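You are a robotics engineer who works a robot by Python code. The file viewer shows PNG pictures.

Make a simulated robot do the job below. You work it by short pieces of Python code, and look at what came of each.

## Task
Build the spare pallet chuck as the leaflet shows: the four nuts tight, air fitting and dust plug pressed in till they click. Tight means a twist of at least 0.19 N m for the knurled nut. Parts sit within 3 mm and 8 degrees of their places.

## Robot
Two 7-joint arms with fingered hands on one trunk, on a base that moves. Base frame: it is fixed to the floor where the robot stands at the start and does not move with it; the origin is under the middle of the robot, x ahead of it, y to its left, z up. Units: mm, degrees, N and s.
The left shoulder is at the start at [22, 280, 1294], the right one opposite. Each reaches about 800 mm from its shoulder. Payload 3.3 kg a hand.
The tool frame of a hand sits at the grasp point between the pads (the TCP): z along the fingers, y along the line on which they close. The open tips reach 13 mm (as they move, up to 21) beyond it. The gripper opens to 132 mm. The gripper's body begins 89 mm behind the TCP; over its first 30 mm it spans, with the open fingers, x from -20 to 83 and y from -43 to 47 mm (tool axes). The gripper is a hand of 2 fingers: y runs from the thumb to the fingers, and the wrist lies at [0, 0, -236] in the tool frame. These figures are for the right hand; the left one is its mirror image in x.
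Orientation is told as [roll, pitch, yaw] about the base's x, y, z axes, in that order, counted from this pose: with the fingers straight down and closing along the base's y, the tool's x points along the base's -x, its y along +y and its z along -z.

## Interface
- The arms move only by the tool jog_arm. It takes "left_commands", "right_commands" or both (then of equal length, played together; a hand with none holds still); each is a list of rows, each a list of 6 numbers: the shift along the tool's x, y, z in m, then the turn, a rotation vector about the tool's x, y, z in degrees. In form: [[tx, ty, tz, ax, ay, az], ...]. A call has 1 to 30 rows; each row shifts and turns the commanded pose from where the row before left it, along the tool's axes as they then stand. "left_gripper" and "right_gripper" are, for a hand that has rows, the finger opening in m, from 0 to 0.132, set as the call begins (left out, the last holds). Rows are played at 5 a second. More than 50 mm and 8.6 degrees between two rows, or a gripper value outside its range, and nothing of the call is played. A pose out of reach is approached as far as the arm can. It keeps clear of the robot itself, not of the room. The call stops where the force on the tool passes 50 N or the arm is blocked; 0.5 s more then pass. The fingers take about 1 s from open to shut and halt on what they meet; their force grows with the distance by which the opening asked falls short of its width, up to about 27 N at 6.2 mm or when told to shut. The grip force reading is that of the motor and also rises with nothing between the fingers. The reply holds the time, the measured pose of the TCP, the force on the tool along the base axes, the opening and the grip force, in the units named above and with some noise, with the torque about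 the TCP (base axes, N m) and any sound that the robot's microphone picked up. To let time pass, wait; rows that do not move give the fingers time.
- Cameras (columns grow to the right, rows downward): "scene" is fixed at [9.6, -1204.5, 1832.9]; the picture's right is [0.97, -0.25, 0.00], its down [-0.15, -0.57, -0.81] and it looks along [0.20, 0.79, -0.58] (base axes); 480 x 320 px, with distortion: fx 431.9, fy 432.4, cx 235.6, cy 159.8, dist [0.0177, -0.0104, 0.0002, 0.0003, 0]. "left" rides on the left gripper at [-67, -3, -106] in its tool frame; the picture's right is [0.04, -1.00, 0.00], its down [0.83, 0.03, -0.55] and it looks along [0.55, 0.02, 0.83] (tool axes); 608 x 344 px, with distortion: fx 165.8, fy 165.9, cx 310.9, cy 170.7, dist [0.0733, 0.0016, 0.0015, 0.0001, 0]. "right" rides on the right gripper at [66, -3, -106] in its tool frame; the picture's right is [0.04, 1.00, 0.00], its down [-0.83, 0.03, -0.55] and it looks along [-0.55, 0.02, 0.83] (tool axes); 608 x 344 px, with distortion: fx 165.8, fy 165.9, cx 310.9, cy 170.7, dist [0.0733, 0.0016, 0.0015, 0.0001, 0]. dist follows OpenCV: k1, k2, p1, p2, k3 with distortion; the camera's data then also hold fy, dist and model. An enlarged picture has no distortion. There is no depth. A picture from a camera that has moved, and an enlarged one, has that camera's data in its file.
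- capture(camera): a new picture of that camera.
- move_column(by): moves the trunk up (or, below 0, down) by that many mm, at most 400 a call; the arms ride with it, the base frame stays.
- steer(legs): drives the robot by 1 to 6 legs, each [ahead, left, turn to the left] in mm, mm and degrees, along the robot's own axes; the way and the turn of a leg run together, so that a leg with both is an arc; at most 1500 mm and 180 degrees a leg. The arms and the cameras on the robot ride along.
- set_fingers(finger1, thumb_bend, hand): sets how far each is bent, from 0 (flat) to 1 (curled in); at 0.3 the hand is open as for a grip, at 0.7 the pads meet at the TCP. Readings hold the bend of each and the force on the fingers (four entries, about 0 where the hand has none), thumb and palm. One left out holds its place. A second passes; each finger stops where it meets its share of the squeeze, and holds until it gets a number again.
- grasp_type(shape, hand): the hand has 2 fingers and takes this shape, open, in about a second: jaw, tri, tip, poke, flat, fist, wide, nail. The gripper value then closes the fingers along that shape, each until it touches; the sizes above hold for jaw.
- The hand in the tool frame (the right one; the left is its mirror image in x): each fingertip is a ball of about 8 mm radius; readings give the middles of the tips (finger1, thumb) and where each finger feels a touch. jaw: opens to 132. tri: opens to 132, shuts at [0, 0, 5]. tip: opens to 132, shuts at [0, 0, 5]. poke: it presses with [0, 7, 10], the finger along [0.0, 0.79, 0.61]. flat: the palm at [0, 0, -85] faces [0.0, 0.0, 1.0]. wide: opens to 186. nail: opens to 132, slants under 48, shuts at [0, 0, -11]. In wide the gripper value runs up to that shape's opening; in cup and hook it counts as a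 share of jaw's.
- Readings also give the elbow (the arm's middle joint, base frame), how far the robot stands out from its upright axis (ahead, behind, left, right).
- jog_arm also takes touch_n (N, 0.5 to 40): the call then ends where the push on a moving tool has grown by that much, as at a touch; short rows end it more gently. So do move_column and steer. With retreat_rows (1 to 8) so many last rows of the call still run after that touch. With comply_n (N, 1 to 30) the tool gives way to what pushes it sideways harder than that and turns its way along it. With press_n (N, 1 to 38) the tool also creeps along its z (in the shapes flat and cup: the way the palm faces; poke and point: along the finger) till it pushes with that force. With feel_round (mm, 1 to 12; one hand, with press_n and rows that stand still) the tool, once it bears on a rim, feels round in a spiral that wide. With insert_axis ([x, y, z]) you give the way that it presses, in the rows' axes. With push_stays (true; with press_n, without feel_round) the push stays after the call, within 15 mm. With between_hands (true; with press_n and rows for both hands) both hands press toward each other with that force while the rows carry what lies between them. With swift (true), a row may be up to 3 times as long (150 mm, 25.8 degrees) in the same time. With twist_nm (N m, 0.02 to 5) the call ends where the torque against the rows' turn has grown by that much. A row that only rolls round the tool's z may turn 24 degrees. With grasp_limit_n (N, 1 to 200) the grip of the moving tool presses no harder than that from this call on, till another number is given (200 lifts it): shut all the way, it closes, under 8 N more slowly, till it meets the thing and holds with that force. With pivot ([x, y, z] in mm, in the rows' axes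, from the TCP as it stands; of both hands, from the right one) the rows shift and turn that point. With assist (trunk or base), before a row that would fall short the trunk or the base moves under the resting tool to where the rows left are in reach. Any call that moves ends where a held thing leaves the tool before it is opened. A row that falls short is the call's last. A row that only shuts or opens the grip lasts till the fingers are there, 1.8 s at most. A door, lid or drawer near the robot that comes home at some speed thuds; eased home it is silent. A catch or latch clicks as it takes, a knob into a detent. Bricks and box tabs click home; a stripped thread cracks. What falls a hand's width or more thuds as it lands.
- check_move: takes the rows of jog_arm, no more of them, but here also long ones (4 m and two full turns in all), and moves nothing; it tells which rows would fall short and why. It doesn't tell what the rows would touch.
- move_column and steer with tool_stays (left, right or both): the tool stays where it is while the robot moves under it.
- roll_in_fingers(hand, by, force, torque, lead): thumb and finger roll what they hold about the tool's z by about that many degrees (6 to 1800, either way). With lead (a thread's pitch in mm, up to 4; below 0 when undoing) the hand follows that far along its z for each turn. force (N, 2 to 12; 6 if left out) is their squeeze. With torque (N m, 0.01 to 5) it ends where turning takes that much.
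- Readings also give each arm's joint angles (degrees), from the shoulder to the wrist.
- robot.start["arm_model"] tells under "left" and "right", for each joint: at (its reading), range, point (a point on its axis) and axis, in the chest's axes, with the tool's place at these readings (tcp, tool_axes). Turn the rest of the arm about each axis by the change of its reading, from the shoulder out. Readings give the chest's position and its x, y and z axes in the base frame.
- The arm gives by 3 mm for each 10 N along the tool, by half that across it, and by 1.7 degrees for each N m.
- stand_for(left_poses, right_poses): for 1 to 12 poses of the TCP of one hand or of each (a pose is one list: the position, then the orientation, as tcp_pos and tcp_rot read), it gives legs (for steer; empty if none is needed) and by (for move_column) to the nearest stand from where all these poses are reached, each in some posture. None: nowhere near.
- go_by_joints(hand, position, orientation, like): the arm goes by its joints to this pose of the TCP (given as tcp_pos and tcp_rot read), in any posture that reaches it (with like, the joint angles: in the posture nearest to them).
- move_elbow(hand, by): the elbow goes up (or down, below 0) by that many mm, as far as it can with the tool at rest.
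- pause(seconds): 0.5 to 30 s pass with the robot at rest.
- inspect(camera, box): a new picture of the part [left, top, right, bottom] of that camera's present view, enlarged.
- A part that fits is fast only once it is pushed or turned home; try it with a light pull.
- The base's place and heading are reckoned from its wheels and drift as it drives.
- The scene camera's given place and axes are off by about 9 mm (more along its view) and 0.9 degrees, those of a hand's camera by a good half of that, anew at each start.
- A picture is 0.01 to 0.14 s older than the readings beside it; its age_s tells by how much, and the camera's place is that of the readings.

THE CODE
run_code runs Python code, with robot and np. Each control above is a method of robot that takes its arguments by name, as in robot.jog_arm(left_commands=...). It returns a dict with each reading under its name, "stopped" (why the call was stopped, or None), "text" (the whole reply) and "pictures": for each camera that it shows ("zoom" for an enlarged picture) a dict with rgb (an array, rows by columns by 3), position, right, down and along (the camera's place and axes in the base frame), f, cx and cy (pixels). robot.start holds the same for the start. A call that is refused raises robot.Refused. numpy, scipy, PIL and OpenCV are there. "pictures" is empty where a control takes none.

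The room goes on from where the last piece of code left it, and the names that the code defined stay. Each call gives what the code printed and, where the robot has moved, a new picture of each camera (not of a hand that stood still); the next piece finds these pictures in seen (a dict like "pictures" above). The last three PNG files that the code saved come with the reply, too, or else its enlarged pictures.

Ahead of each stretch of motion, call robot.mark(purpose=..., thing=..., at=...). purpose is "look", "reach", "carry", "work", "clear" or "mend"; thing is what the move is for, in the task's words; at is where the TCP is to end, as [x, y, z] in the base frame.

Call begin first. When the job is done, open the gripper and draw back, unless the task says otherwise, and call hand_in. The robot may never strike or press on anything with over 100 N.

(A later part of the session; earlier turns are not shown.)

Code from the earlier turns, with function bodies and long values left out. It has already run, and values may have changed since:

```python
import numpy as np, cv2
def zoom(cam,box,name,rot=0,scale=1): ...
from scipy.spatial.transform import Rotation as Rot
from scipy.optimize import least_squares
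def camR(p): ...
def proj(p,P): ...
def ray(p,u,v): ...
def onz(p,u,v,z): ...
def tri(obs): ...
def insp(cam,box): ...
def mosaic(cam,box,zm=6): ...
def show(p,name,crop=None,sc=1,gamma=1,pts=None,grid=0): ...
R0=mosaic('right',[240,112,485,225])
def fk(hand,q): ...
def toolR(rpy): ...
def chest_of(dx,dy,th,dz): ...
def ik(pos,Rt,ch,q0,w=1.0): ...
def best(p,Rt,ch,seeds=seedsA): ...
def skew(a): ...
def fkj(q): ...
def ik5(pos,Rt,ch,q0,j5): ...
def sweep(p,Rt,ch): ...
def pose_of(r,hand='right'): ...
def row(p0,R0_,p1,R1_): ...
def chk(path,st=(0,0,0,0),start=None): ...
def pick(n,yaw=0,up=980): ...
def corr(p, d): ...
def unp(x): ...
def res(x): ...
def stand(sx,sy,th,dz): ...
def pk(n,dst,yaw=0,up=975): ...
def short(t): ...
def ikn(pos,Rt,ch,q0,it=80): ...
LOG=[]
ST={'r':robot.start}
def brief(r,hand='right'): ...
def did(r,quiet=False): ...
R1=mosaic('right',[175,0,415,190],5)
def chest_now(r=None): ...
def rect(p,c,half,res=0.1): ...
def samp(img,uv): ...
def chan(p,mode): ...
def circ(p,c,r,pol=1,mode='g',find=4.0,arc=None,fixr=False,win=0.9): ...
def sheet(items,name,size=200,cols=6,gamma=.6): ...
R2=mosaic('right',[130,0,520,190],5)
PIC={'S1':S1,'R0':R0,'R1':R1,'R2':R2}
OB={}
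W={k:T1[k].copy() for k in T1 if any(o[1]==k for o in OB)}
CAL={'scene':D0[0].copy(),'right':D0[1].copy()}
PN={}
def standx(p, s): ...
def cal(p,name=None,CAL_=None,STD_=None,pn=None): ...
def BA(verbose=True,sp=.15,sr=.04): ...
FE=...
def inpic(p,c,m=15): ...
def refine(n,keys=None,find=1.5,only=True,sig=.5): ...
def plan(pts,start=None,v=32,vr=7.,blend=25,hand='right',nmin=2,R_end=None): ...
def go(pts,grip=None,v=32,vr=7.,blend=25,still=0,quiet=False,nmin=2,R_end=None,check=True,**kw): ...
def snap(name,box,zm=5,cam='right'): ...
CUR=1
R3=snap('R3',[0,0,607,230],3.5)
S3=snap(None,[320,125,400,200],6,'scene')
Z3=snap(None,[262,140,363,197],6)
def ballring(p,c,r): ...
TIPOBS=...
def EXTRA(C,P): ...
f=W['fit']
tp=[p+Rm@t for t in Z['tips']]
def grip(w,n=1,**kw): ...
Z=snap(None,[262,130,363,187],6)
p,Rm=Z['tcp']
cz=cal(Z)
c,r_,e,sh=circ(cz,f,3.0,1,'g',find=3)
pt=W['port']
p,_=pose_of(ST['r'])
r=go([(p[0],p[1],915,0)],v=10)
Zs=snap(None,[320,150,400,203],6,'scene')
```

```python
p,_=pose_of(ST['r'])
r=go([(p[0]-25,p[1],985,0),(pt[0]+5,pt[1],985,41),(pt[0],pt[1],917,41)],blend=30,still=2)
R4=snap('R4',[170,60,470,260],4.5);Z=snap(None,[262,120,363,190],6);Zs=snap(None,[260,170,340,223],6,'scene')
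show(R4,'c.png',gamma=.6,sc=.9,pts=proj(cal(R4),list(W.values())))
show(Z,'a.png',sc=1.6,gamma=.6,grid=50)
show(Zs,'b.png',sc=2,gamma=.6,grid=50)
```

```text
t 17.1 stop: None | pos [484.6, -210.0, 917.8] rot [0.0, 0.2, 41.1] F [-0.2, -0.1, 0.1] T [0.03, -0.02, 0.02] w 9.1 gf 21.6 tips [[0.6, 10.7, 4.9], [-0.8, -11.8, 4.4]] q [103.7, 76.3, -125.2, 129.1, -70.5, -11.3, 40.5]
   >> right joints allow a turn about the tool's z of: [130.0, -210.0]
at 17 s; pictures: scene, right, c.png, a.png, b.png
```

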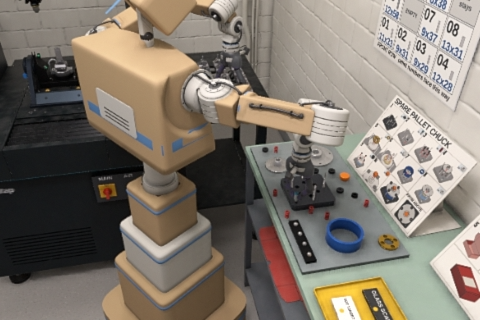

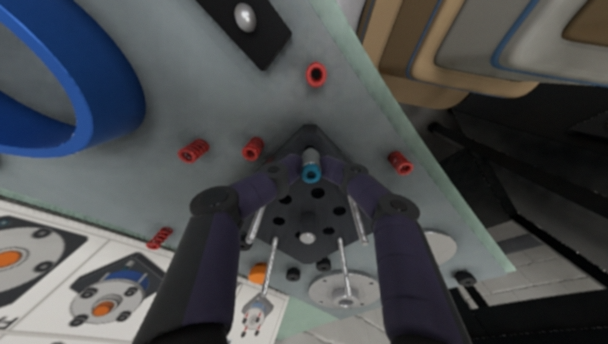

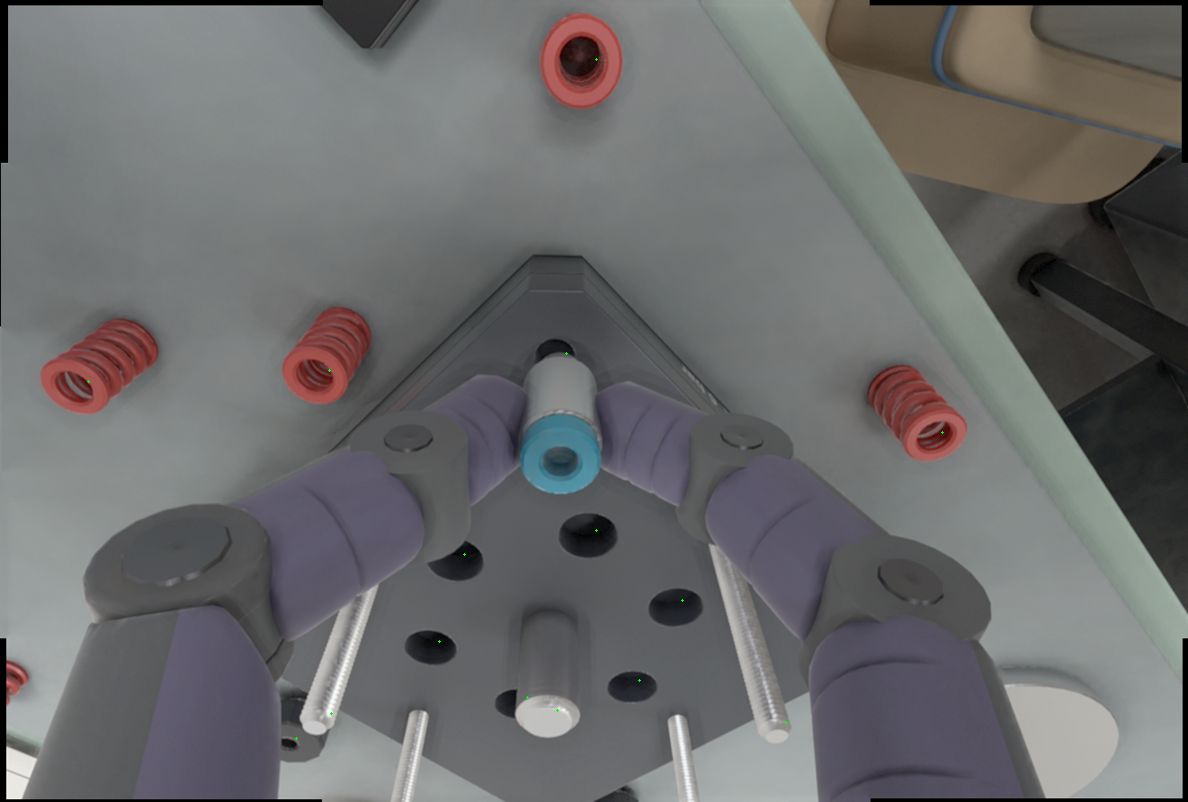

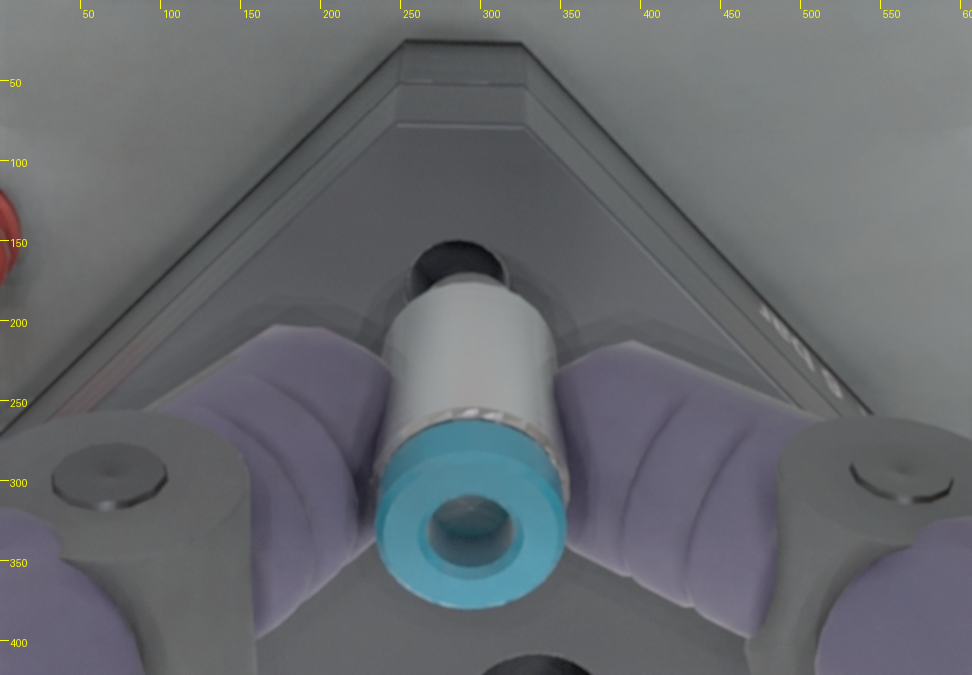

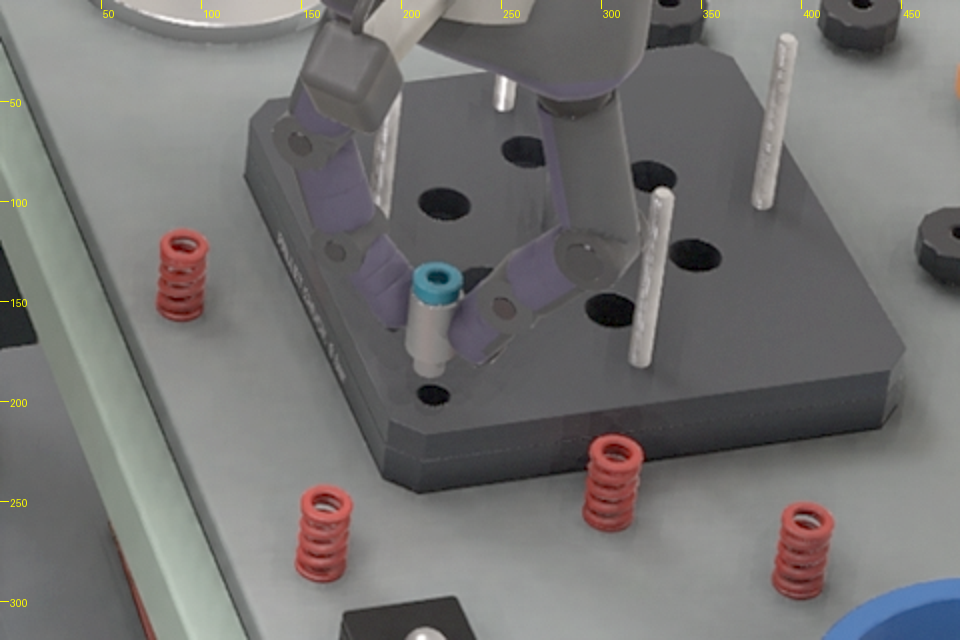

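```python
FE.update({f'h{i}':(7.45,1,'g') for i in range(1,7)});FE['port']=(4.45,1,'g');FE['fit']=(3.0,1,'g');FE.update({f'n{i}':(3.1,1,'g') for i in range(1,5)})
def away(p,c,half=85):
    d=np.array(c)-p['position'];a=np.degrees(np.arctan2(d[1],d[0]));return [a-half,a+half]
RS=6.6
def feat(p,k,find=3,c=None):
    c=W[k] if c is None else c
    if k.startswith('sp'):
        c1,r,e,sh=circ(p,c,RS,-1,'red',find=find,arc=away(p,c,95),fixr=True);return c1,r,e,sh,sh>.7
    r0,pol,mode=FE[k];c1,r,e,sh=circ(p,c,r0,pol,mode,find=find)
    return c1,r,e,sh,sh>.55 and abs(r-r0)<.45
def refine(n,keys,find=2,only=True,sig=.5):
    p=cal(PIC[n],n);its=[]
    for k in keys:
        if (only and (n,k) not in OB) or not inpic(p,W[k]): continue
        c,r2,rms,sh,good=feat(p,k,find)
        its.append((p,c,r2,f'{n} {k} r{r2:.2f} e{rms:.2f} s{sh:.2f} {"" if good else "BAD"}'))
        if good: OB[n,k]=(proj(p,c)[0],sig)
    return its
c4=cal(R4);print(circ(c4,W['spB'],6.5,-1,'red',find=4))
SP=['spA','spB','spC','spD','spE','spF'];HH=[f'h{i}' for i in range(1,7)]
its=refine('R4',HH+['port','spA','spB','spC','spD'],find=3.5,only=False)+refine('R3',['spE'],only=False)
for n in ('R2','R1','R0','S1'): its+=refine(n,SP)
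sheet(its,'a.png',170,8)
```

```text
(array([ 443.71, -246.97,  882.87]), np.float64(7.103869313581334), 0.05022776467338418, np.float64(0.9888888888888889))
at 17 s; pictures: a.png
```

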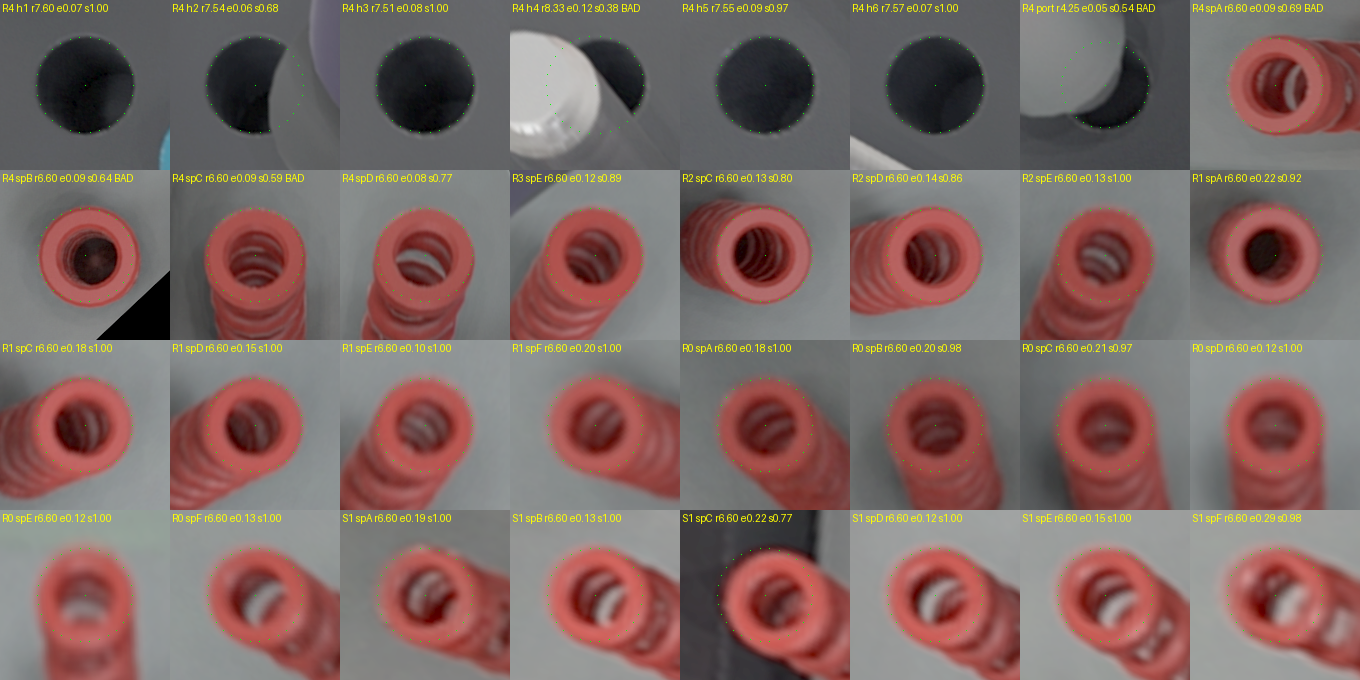

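```python
RS=7.0
its=refine('R4',['spA','spB','spC','spD'],find=3.5,only=False)+refine('R3',['spE'],only=False)
for n in ('R2','R1','R0','S1'): its+=refine(n,SP)
print([i[3] for i in its if 'BAD' in i[3]])
OB['S1','spC']=(OB['S1','spC'][0],1.5)
for k in list(OB):
    if k[1].startswith('sp') and k[0] in('S1','R0'): OB[k]=(OB[k][0],1.0)
for k,v in dict(sR=(314,726),sN=(776,735),post=(548,718)).items(): OB['R4',k]=(np.array(v)/.9,2.)
# fingertip ties: the hand camera against the tool only
TIPOBS=TIPOBS[:2]+[(S3,X,uv,2.5) for _,X,uv,_ in TIPOBS[2:]]
BA(sp=.7,sr=.15)
p,Rm=R3['tcp'];print('cam in tool',Rm.T@(cal(R3)['position']-p))
for k in ['port']+HH+SP+['post','sN','sR','sF','sL']: print(k,W[k],end='; ')
```

```text
[]
rms 0.4682046599568907 scene [10.4  -1.67  9.26  0.07 -0.1   0.24] 
right [-0.38 -2.74  6.19 -0.13  0.44  0.4 ] +- [0.54 0.47 1.53 0.1  0.14 0.2 ] 
stands {1: array([0., 0., 0.]), 0: array([1.96, 5.04, 0.6 ])} 
z {'ball': np.float64(874.4), 'cg': np.float64(870.2), 'cv': np.float64(868.9), 'cvh': np.float64(883.6), 'fit': np.float64(895.7), 'nut': np.float64(874.6), 'pis': np.float64(890.9), 'plate': np.float64(882.5), 'plug': np.float64(878.6), 'post': np.float64(911.7), 'sp': np.float64(884.2), 'stud': np.float64(942.5)} +- 1.5551297822627168
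S1 38 med 0.24 worst plug 2.6 
R0 34 med 0.25 worst h6 0.9 [ 0.05  0.16 -0.19  0.06 -0.01  0.03]
R1 29 med 0.19 worst sF 1.2 [-0.01 -0.14  0.16  0.02  0.03  0.03]
R2 25 med 0.18 worst plug 1.7 [-0.4   0.74  0.03  0.02  0.07 -0.06]
R3 11 med 0.1 worst fit 0.3 [-0.13  0.05 -0.27 -0.   -0.01 -0.01]
R4 12 med 0.23 worst sR 1.6 [ 1.45 -0.78  0.67 -0.13 -0.05  0.05]
cam in tool [ 64.41  -1.72 -99.2 ]
port [ 486.18 -211.34  882.52]; h1 [ 517.25 -170.72  882.52]; h2 [ 547.5  -190.19  882.52]; h3 [ 579.59 -173.71  882.52]; h4 [ 581.32 -137.56  882.52]; h5 [ 550.95 -118.01  882.52]; h6 [ 518.94 -134.66  882.52]; spA [ 439.7  -135.33  884.21]; spB [ 442.24 -246.54  884.21]; spC [ 524.93 -247.04  884.21]; spD [ 564.28 -284.2   884.21]; spE [ 716.37 -260.74  884.21]; spF [527.12 112.65 884.21]; post [ 548.93 -154.35  911.71]; sN [ 491.27 -151.32  942.46]; sR [ 546.37 -212.42  942.46]; sF [ 607.46 -157.    942.46]; sL [552.06 -96.   942.46];
at 17 s; pictures: none, as the robot has not moved
```

```python
def ring(c,r,step=15): t=np.radians(np.arange(0,360,step));return np.array(c)+np.c_[r*np.cos(t),r*np.sin(t),0*t]
cz=cal(Z,'R4');cs=cal(Zs);p,Rm=Z['tcp']
g=onz(cz,293,334,p[2]+8.5);a=circ(cz,g,3.0,1,'g',find=1);b=circ(cs,a[0],2.8,1,'g',find=2);print(a,b)
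X,e=tri([(cz,*proj(cz,a[0])[0]),(cs,*proj(cs,b[0])[0])]);print('top',X,e,'port',W['port'])
pts=np.vstack([ring(X,6.5),ring(X-[0,0,25],7),ring(X-[0,0,33],4),ring(W['port'],4.4)])
show(Z,'a.png',crop=[190,120,400,400],sc=3,gamma=.6,grid=20,pts=proj(cz,pts))
show(Zs,'b.png',crop=[180,120,260,215],sc=9,gamma=.6,grid=10,pts=proj(cs,pts))
```

```text
(array([ 483.04, -212.41,  926.3 ]), np.float64(2.9258801794337135), 0.04938569582861855, np.float64(0.8111111111111111)) (array([ 483.1, -212.4,  926.3]), np.float64(2.79021192440465), 0.13954456573868892, np.float64(1.0))
top [ 483.08 -212.4   926.29] [np.float64(0.028423581839839823), np.float64(0.028423581839706544)] port [ 486.18 -211.34  882.52]
at 17 s; pictures: a.png, b.png
```

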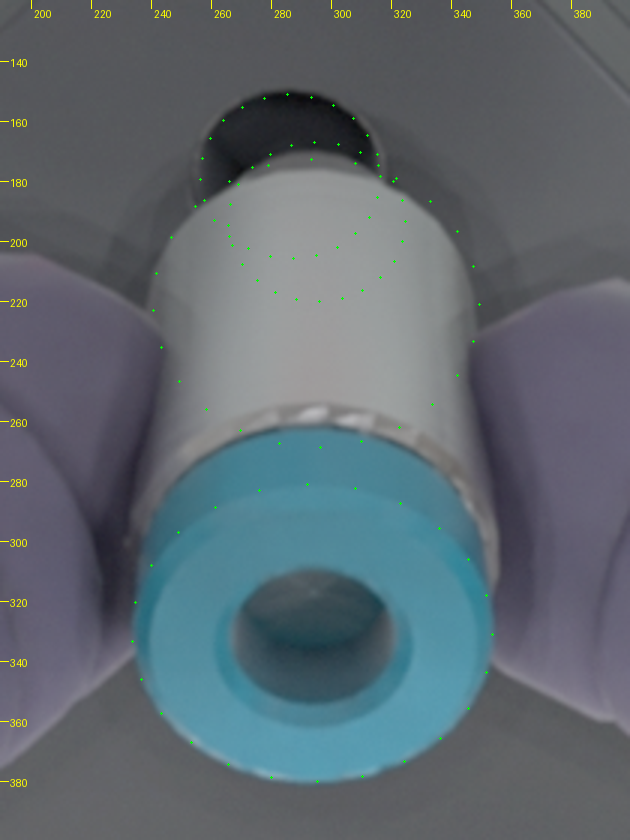

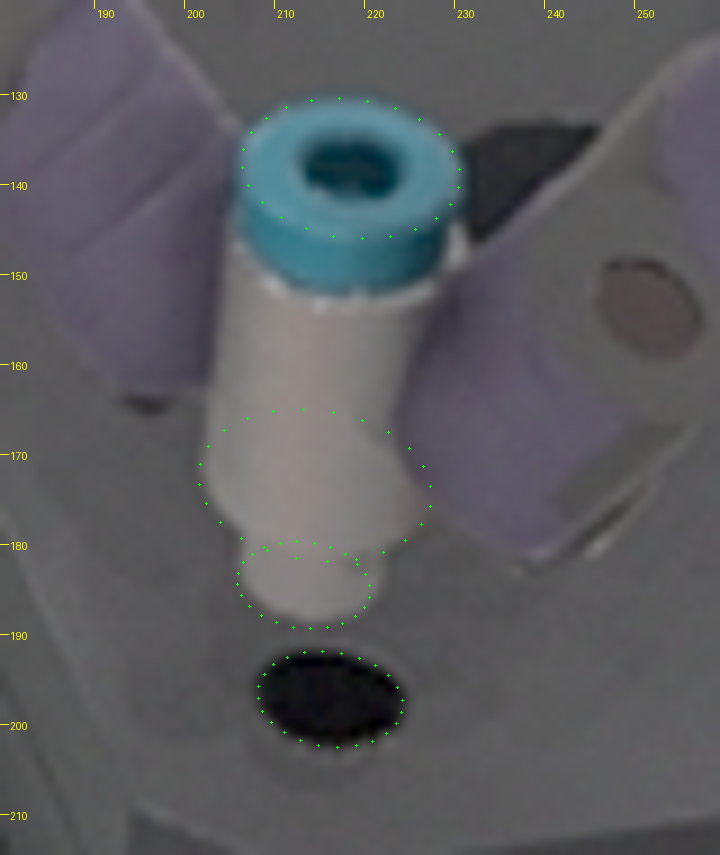

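```python
def yaw_now(): return ST['r']['right_tcp_rot'][2]
def nudge(d,dyaw=0,n=3,still=2,tilt=None,quiet=False,**kw):
    """world-frame shift of the commanded pose, orientation kept"""
    p,R=pose_of(ST['r']);rows=[];d=np.array(d,float);rv=np.array([0,0,dyaw],float)+(np.r_[tilt,0] if tilt is not None else 0)
    for i in range(n):
        R1=Rot.from_rotvec(np.radians(rv/n)).as_matrix()@R;rows.append([float(a) for a in row(p,R,p+d/n,R1)]);p=p+d/n;R=R1
    return did(robot.jog_arm(right_commands=rows+[[0]*6]*still,**kw),quiet)
def loc(p,keys,find=3,init=None,sp=1.2,sr=.2,verbose=True,name=None):
    """correct the picture's pose by known features; returns the 6-vector"""
    d=np.zeros(6) if init is None else np.array(init);its=[]
    for it in range(2):
        c=cal(p,None,pn=d);ks=[];uv=[];its=[]
        for k in keys:
            if not inpic(c,W[k]): continue
            cc,r,e,sh,good=feat(c,k,find if it==0 else 0);its.append((c,cc,r,f'{k} r{r:.2f} s{sh:.2f} {"" if good else "BAD"}'))
            if good: ks.append(k);uv.append(proj(c,cc)[0])
        P=np.array([W[k] for k in ks]);uv=np.array(uv);sg=(0.08*p['f']/np.linalg.norm(P-c['position'],axis=1)+.15)[:,None]
        s=least_squares(lambda x:np.r_[((proj(cal(p,None,pn=x),P)-uv)/sg).ravel(),x/np.array([sp]*3+[sr]*3)],d,loss='soft_l1');d=s.x
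    c=cal(p,None,pn=d)
    if verbose: print('loc',d,{k:round(float(np.linalg.norm(onz(c,*u,W[k][2])-W[k])),2) for k,u in zip(ks,uv)})
    if name: sheet(its,name,150,8)
    return d
def tool_true(p,d):
    c0=cal(p,None,pn=np.zeros(6),STD_={p['stand']:np.zeros(3)});c1=cal(p,None,pn=d);t,R=p['tcp']
    A=camR(c1).T@camR(c0);return c1['position']+A@(t-c0['position']),A@R
r=nudge([2.95,1.1,-8])
def fit_look():
    V=snap(None,[170,60,470,260],4.5);Z=snap(None,[262,130,363,187],6);Zs=snap(None,[260,170,340,223],6,'scene')
    d=loc(V,['h1','h3','h5','h6','spA','spB','spC','spD'],init=PN['R4']);cz=cal(Z,None,pn=d);cs=cal(Zs);t,R=tool_true(V,d)
    a=circ(cz,t+R@np.array([-.5,.5,-7.7]),3.0,1,'g',find=1.5);b=circ(cs,a[0],2.8,1,'g',find=2)
    X,e=tri([(cz,*proj(cz,a[0])[0]),(cs,*proj(cs,b[0])[0])]);print('top',X,np.round(e,2),'port',W['port'],'true tcp',t,'in tool',R.T@(X-t))
    pts=np.vstack([ring(X,6.5),ring(X-[0,0,25.7],7),ring(X-[0,0,33],4),ring(W['port'],4.4)])
    show(Z,'a.png',crop=[190,60,400,340],sc=2.5,gamma=.6,pts=proj(cz,pts))
    show(Zs,'b.png',crop=[180,120,260,215],sc=8,gamma=.6,pts=proj(cs,pts));return X
X=fit_look()
```

```text
t 18.2 stop: None | pos [488.0, -209.2, 909.4] rot [0.0, 0.2, 41.1] F [-0.7, -0.4, -0.1] T [0.0, 0.05, -0.03] w 9.1 gf 22.0 tips [[0.6, 10.7, 4.9], [-0.8, -11.8, 4.4]] q [102.1, 75.6, -125.5, 127.5, -68.8, -12.1, 39.4]
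   >> right joints allow a turn about the tool's z of: [130.0, -210.0]
loc [-0.2   0.23  0.02 -0.15 -0.01 -0.05] {'h1': 0.08, 'h3': 0.07, 'h5': 0.1, 'h6': 0.1, 'spA': 0.04, 'spB': 0.03, 'spC': 0.03, 'spD': 0.03}
top [ 485.88 -211.28  918.35] [0.08 0.08] port [ 486.18 -211.34  882.52] true tcp [ 488.07 -209.37  909.34] in tool [ 2.97  0.01 -9.  ]
at 18 s; pictures: scene, right, a.png, b.png
```

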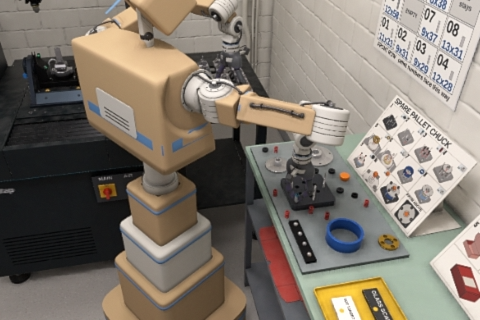

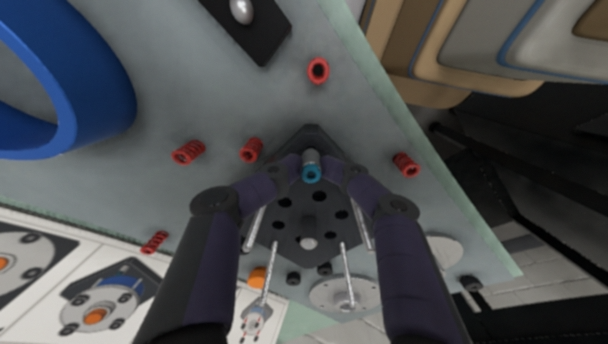

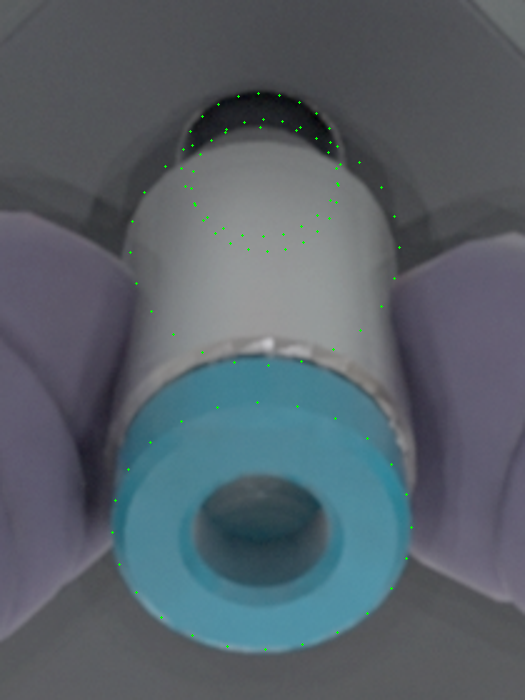

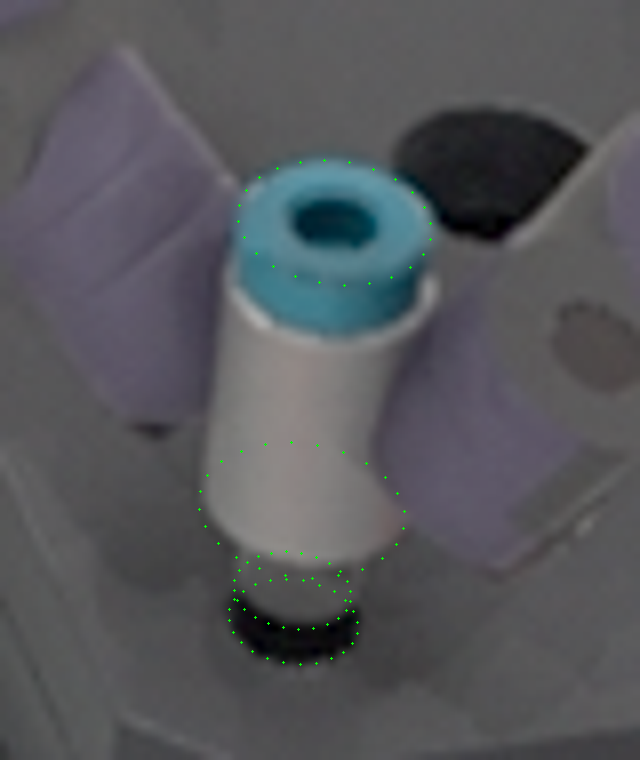

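```python
V=snap(None,[262,130,363,187],6)
for n,pp in list(PIC.items())[1:]+[('Z3',Z3),('V',V)]:
    t,R=pp['tcp'];print(n,R.T@(pp['position']-t),np.degrees(Rot.from_matrix((camR(pp)@R)@(camR(R0)@R0['tcp'][1]).T).as_rotvec()))
t,R=pose_of(ST['r'])
for i in range(3):
    pp=robot.capture(camera='right')['pictures']['right'];print(R.T@(pp['position']-t),pp['age_s'])
print(seen['right']['position'],V['position'])
```

```text
R0 [  65.1   -1.7 -105. ] [-0. -0. -0.]
R1 [  65.28   -1.04 -106.2 ] [-0.07  0.09  0.05]
R2 [  66.66   -1.18 -103.77] [0.13 0.04 0.05]
R3 [  65.57   -1.39 -105.87] [0.13 0.05 0.  ]
R4 [  65.59   -3.88 -105.37] [ 0.06 -0.05 -0.12]
Z3 [  65.57   -1.39 -105.87] [0.13 0.05 0.  ]
V [  66.45   -1.67 -105.27] [ 0.01 -0.08 -0.04]
[  66.45   -1.67 -105.27] 0.039
[  66.45   -1.67 -105.27] 0.039
[  66.45   -1.67 -105.27] 0.039
[ 439.3 -253.9 1014.9] [ 439.3 -253.9 1014.9]
at 18 s; pictures: 262_zoom.png
```

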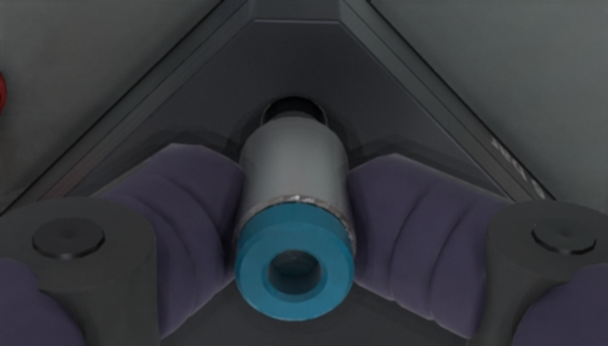

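```python
MR=Rot.from_matrix([camR(pp)@pp['tcp'][1] for pp in (R0,R1,R2,R3,R4,V)]).mean().as_matrix();MT=np.array([66,-2,-105.3])
def fixpose(p):
    t,R=p['tcp'];p['position']=t+R@MT;p['right'],p['down'],p['along']=MR@R.T;return p
for pp in (R0,R1,R2,R3,R4,Z3): fixpose(pp)
def snap(name,box,zm=5,cam='right'):
    p=mosaic(cam,box,zm);p['cam']=cam;p['stand']=CUR;p['tcp']=pose_of(ST['r']);p['tips']=np.array(ST['r']['right_fingertips'])
    if cam=='right': fixpose(p)
    if name: PIC[name]=p
    return p
PN.clear();BA(sp=.5,sr=.1)
p,Rm=R3['tcp'];print('cam in tool',Rm.T@(cal(R3)['position']-p),EXTRA(CAL,None))
X=fit_look()
```

```text
rms 0.48143644476311404 scene [ 7.85 -2.78 11.85  0.05 -0.22  0.12] 
right [ 0.13 -1.96  5.73 -0.15  0.55  0.25] +- [0.49 0.47 1.42 0.08 0.12 0.16] 
stands {1: array([0., 0., 0.]), 0: array([2.58, 6.09, 0.64])} 
z {'ball': np.float64(875.9), 'cg': np.float64(871.4), 'cv': np.float64(870.3), 'cvh': np.float64(885.0), 'fit': np.float64(897.0), 'nut': np.float64(876.0), 'pis': np.float64(892.4), 'plate': np.float64(883.9), 'plug': np.float64(880.0), 'post': np.float64(913.1), 'sp': np.float64(885.6), 'stud': np.float64(943.8)} +- 1.4957079914960558
S1 38 med 0.23 worst plug 2.6 
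R0 34 med 0.25 worst h6 1.0 [ 0.03 -0.02  0.06  0.   -0.03 -0.  ]
R1 29 med 0.24 worst plug 1.1 [ 0.08  0.37 -0.26 -0.01  0.05  0.07]
R2 25 med 0.23 worst plug 1.8 [-0.03 -0.51  0.63  0.    0.05 -0.  ]
R3 11 med 0.09 worst n1 0.3 [-0.16  0.31 -1.09  0.04 -0.   -0.01]
R4 12 med 0.28 worst sR 1.1 [-0.06 -0.49  0.44 -0.06 -0.03 -0.03]
cam in tool [ 64.47  -1.8  -99.45] [ 0.59 -0.09 -0.17  0.41  0.05  1.29 -0.08  0.43]
loc [ 0.44 -0.11 -0.57 -0.15 -0.05 -0.08] {'h1': 0.08, 'h3': 0.09, 'h5': 0.13, 'h6': 0.1, 'spA': 0.03, 'spB': 0.05, 'spC': 0.03, 'spD': 0.02}
top [ 485.74 -210.76  919.53] [0.05 0.05] port [ 486.   -210.96  883.94] true tcp [ 487.13 -209.27  909.64] in tool [ 2.09 -0.2  -9.88]
at 18 s; pictures: a.png, b.png
```

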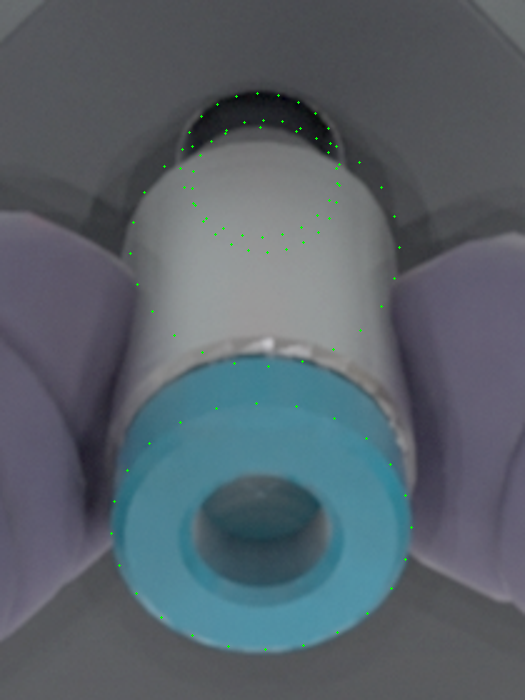

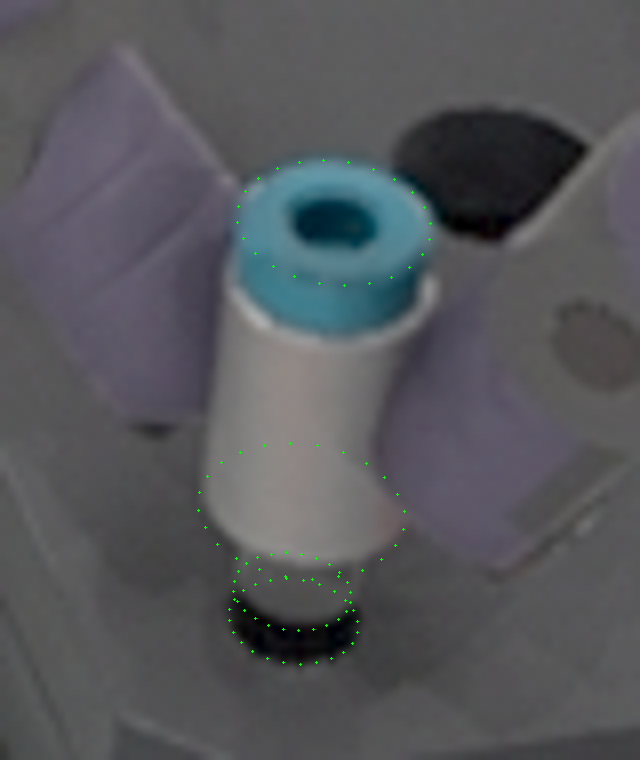

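```python
robot.mark(purpose='work',thing='air fitting',at=[488,-209,899])
r=nudge([0.1,-0.1,-10.5],n=8,still=0,touch_n=5)
Zs=snap(None,[260,170,340,223],6,'scene');show(Zs,'b.png',crop=[160,110,280,215],sc=7,gamma=.6)
```

```text
t 20.1 stop: None | pos [487.9, -209.4, 900.4] rot [0.0, 0.2, 41.1] F [1.0, -0.4, 1.0] T [0.02, 0.01, -0.01] w 9.1 gf 21.6 tips [[0.6, 10.7, 4.9], [-0.8, -11.8, 4.4]] q [100.0, 74.8, -126.0, 126.2, -66.6, -13.3, 38.4]
   >> right joints allow a turn about the tool's z of: [130.0, -210.0]
at 20 s; pictures: scene, right, b.png
```

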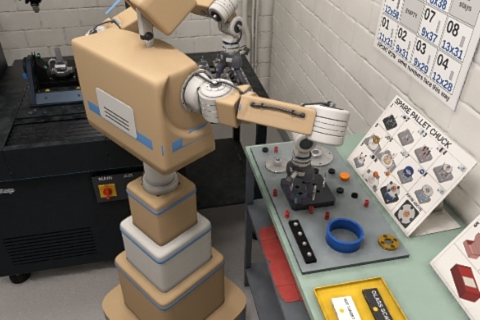

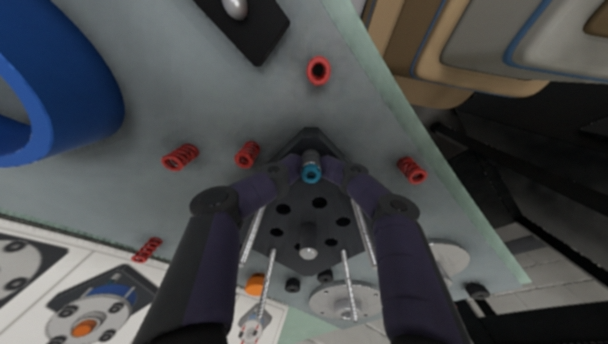

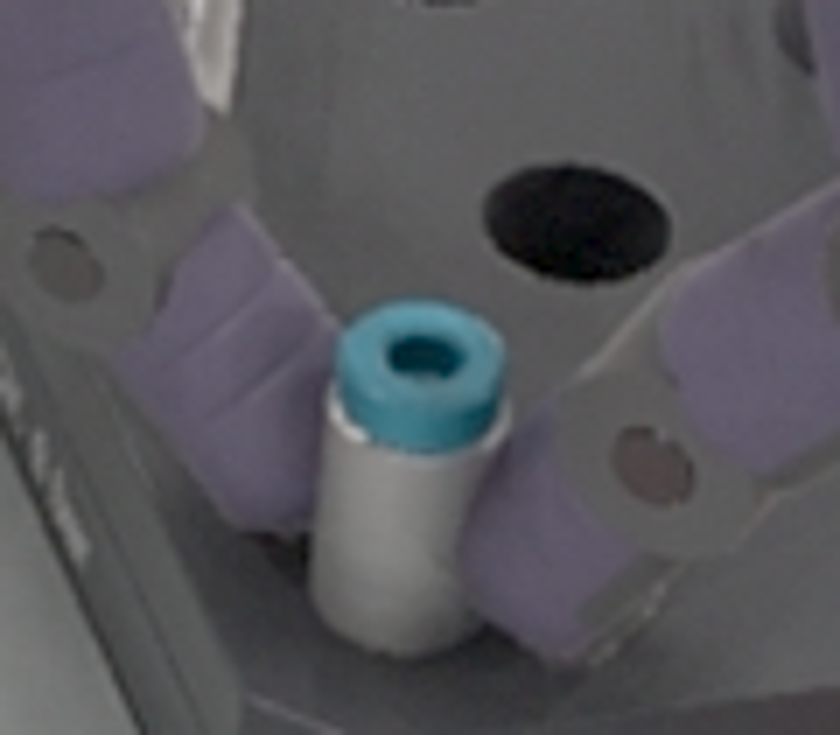

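```python
r=did(robot.jog_arm(right_commands=[[0]*6]*6,press_n=16));print(r.get('right_mean force'))
Zs=snap(None,[260,170,340,223],6,'scene');show(Zs,'b.png',crop=[160,110,280,215],sc=7,gamma=.6)
cs=cal(Zs);b=circ(cs,np.r_[W['port'][:2],909],2.8,1,'g',find=2);print(b)
```

```text
t 21.5 stop: None | pos [488.1, -209.7, 897.2] rot [-0.1, 0.1, 41.1] F [-0.4, -3.6, 17.4] T [-0.04, -0.01, 0.01] w 9.8 gf 21.9 tips [[-0.1, 10.5, 4.2], [-0.8, -11.8, 4.4]] q [99.3, 74.7, -126.0, 125.5, -65.8, -13.7, 37.9]
   >> right joints allow a turn about the tool's z of: [130.0, -210.0] | heard: snap
[-0.04, -2.59, 11.85]
(array([ 485.98, -210.84,  909.  ]), np.float64(2.7177744599323033), 0.1926938957145438, np.float64(1.0))
at 21 s; pictures: scene, b.png
```

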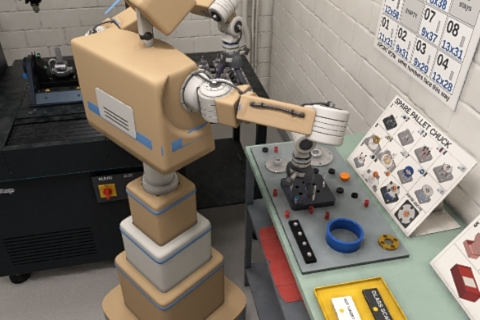

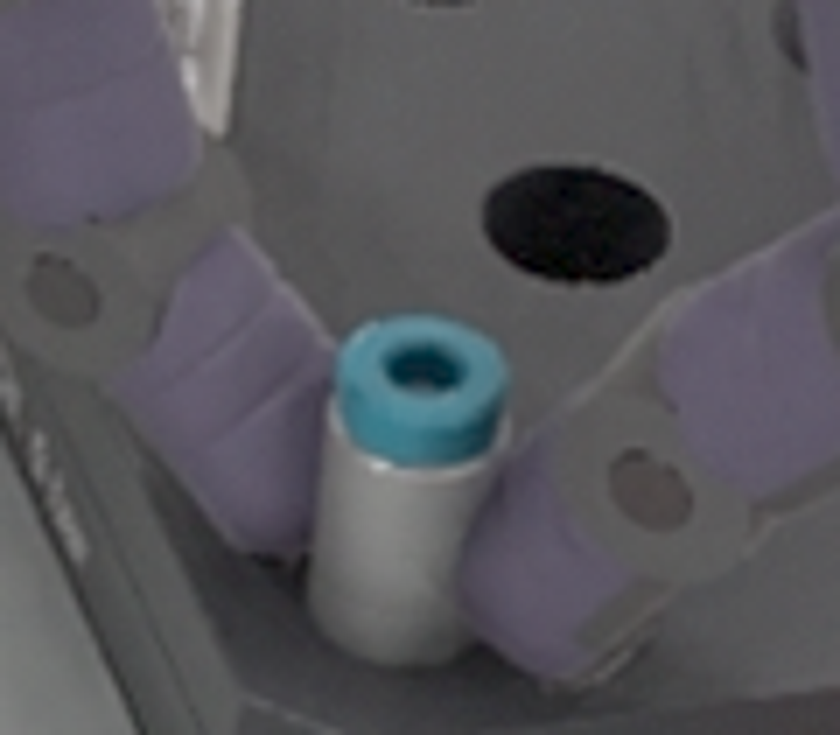

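```python
r=did(robot.pause(seconds=0.5));print(r.get('right_mean force'))
fz=r['right_contact_force'][2]
r=nudge([0,0,max(fz,0)*0.42+1.8],n=3,still=2);print(r.get('right_mean force'))
```

```text
t 22.0 stop: None | pos [488.1, -209.7, 897.2] rot [-0.1, 0.1, 41.1] F [0.2, -3.8, 16.4] T [-0.04, 0.01, -0.03] w 9.8 gf 22.3 tips [[-0.1, 10.5, 4.2], [-0.8, -11.8, 4.4]] q [99.3, 74.7, -126.0, 125.5, -65.8, -13.6, 37.9]
[0.3, -3.58, 16.94]
t 23.0 stop: None | pos [487.7, -209.3, 900.6] rot [0.1, 0.2, 41.1] F [-1.3, 0.3, -5.6] T [0.03, 0.06, 0.01] w 9.0 gf 21.9 tips [[-0.4, 10.6, 5.1], [-0.8, -11.8, 4.4]] q [98.6, 75.5, -123.4, 126.4, -67.9, -13.0, 38.5]
   >> right joints allow a turn about the tool's z of: [130.0, -210.0]
[-1.38, 1.08, -5.45]
at 23 s; pictures: scene
```

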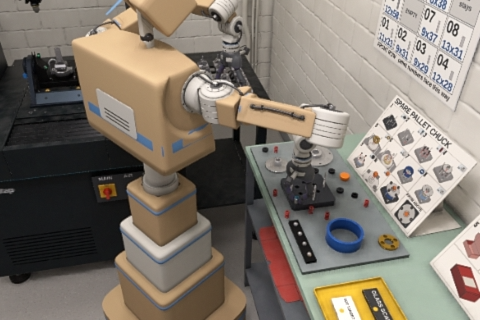

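```python
def go(pts,grip=None,v=32,vr=7.,blend=25,still=0,quiet=False,nmin=2,R_end=None,check=True,pre=0,**kw):
    rows=[[0]*6]*pre+plan(pts,v=v,vr=vr,blend=blend,nmin=nmin,R_end=R_end)+[[0]*6]*still
    assert len(rows)<=30,len(rows)
    if check:
        t=robot.check_move(right_commands=rows)['text']
        if not t.startswith('every'): raise RuntimeError(t)
    if grip is not None: kw['right_gripper']=grip/1000
    return did(robot.jog_arm(right_commands=rows,**kw),quiet)
def mark(pu,th,at): robot.mark(purpose=pu,thing=th,at=[round(float(a),1) for a in at[:3]])
p,_=pose_of(ST['r'])
mark('clear','air fitting',[p[0],p[1],930])
r=go([(p[0],p[1],930,41)],grip=27,pre=1,v=20)
s=W['spC'];mark('reach','spring',[s[0],s[1],s[2]])
r=go([(s[0],s[1],930,87),(s[0],s[1],s[2]+0.3,87)],blend=15,v=22,still=2)
def spring_look(k,name='a.png'):
    Z=snap(None,[262,130,363,187],6);cz=cal(Z);t,R=Z['tcp']
    c,r_,e,sh=circ(cz,W[k],7.0,-1,'red',find=3,arc=away(cz,W[k],95),fixr=True)
    c2=circ(cz,c,4.1,1,'r',find=0.6)
    print('spring top',c,round(e,2),round(sh,2),'inner',c2[0],round(c2[1],2),'in tool',R.T@(c-t))
    show(Z,name,sc=1.5,gamma=.6,pts=proj(cz,np.vstack([ring(c,7),ring(c-[0,0,24],7)])));return c,Z
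c,Z=spring_look('spC')
Zs=snap(None,[260,170,340,223],6,'scene');show(Zs,'b.png',sc=2,gamma=.6)
```

```text
t 26.0 stop: None | pos [487.2, -209.2, 929.7] rot [-0.2, -0.2, 41.0] F [-0.9, -0.2, 0.2] T [0.0, -0.05, 0.01] w 27.1 gf 0.1 tips [[-0.4, 20.8, 4.6], [-0.2, -22.8, 5.5]] q [103.6, 77.4, -120.0, 130.8, -75.0, -9.4, 42.1]
   >> right joints allow a turn about the tool's z of: [130.0, -210.0]
t 29.5 stop: None | pos [525.8, -247.8, 885.2] rot [0.3, -0.1, 87.0] F [0.3, 0.2, -0.7] T [0.01, 0.03, -0.02] w 27.1 gf 0.0 tips [[-0.4, 20.8, 4.6], [-0.2, -22.8, 5.5]] q [95.2, 80.1, -120.7, 114.8, -65.7, -9.8, -23.0]
   >> right joints allow a turn about the tool's z of: [190.0, -150.0]
spring top [ 526.57 -244.26  885.62] 0.1 0.41 inner [ 526.1  -243.17  885.62] 3.76 in tool [-3.58 -0.58 -0.41]
at 29 s; pictures: scene, right, a.png, b.png
```

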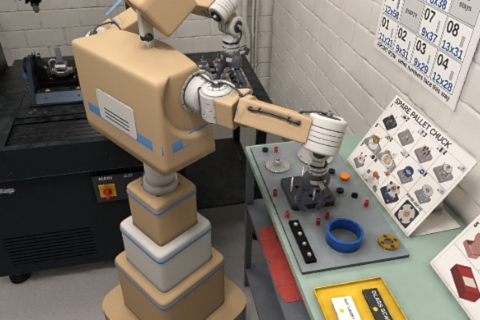

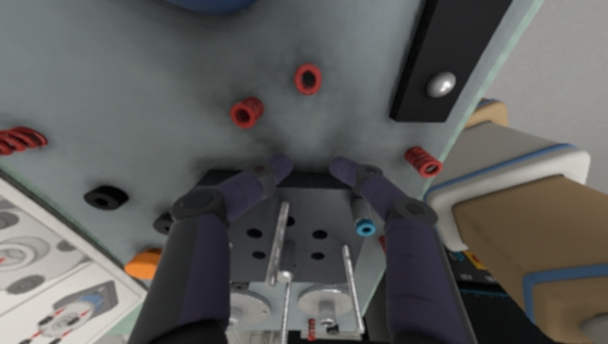

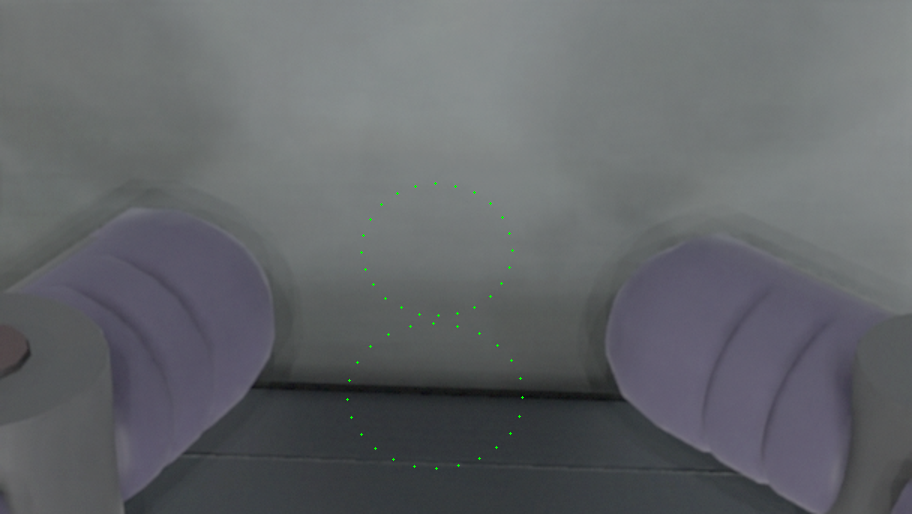

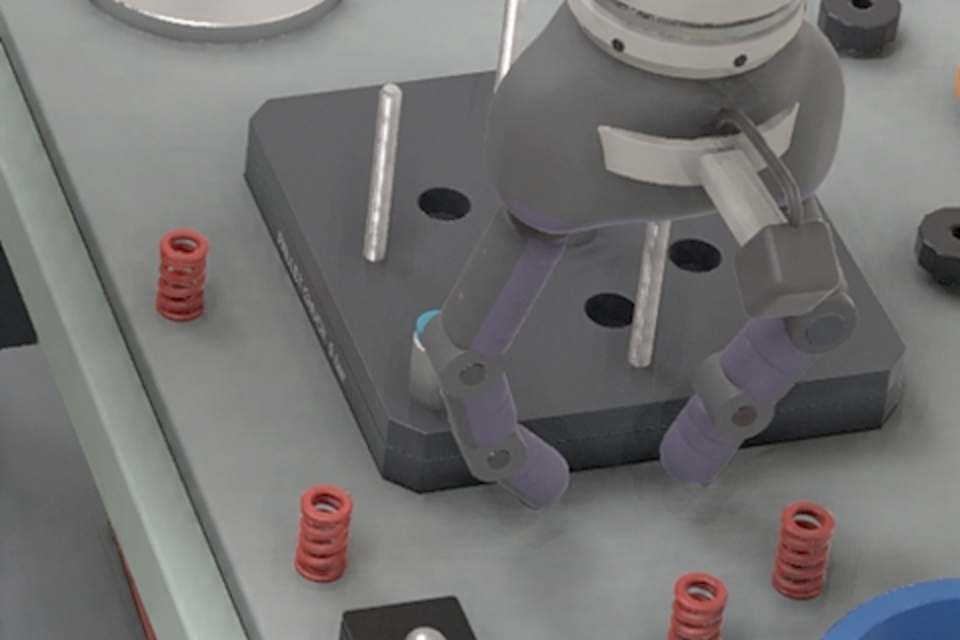

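```python
V=snap(None,[170,40,470,280],4);Sx=snap(None,[250,135,415,278],6,'scene')
cv_=cal(V);cs=cal(Sx)
print([ (l['t'],l['right_contact_force'],l['stopped']) for l in LOG[-3:]])
g=onz(cal(fixpose({**seen['right'],'cam':'right','stand':CUR,'tcp':V['tcp']})),308,80,W['spC'][2]);print(g)
W['spC_old']=W['spC'].copy();W['spC']=g
d=loc(V,['h3','h5','h6','spB','spD'],name='c.png');cv_=cal(V,None,pn=d)
c=circ(cv_,g,7.0,-1,'red',find=4);c2=circ(cs,c[0],7.0,-1,'red',find=2,arc=away(cs,c[0],95),fixr=True);print(c,c2)
W['spC']=c[0];print(tool_true(V,d)[0])
show(Sx,'a.png',gamma=.7,pts=proj(cs,list(W.values())))
show(V,'b.png',gamma=.7,pts=proj(cv_,list(W.values())))
```

```text
[(23.0, [-1.3, 0.3, -5.6], None), (26.0, [-0.9, -0.2, 0.2], None), (29.5, [0.3, 0.2, -0.7], None)]
[ 526.72 -303.31  885.62]
loc [ 1.5   1.74  0.01 -0.23 -0.03  0.01] {'h3': 0.06, 'h6': 0.11, 'spB': 0.02, 'spD': 0.02}
(array([ 525.3 , -302.04,  885.62]), np.float64(6.988251323481343), 0.03588373012713559, np.float64(1.0)) (array([ 525.1 , -302.54,  885.62]), 7.0, 0.1604813366667884, np.float64(1.0))
[ 524.27 -246.73  885.9 ]
at 29 s; pictures: c.png, a.png, b.png
```

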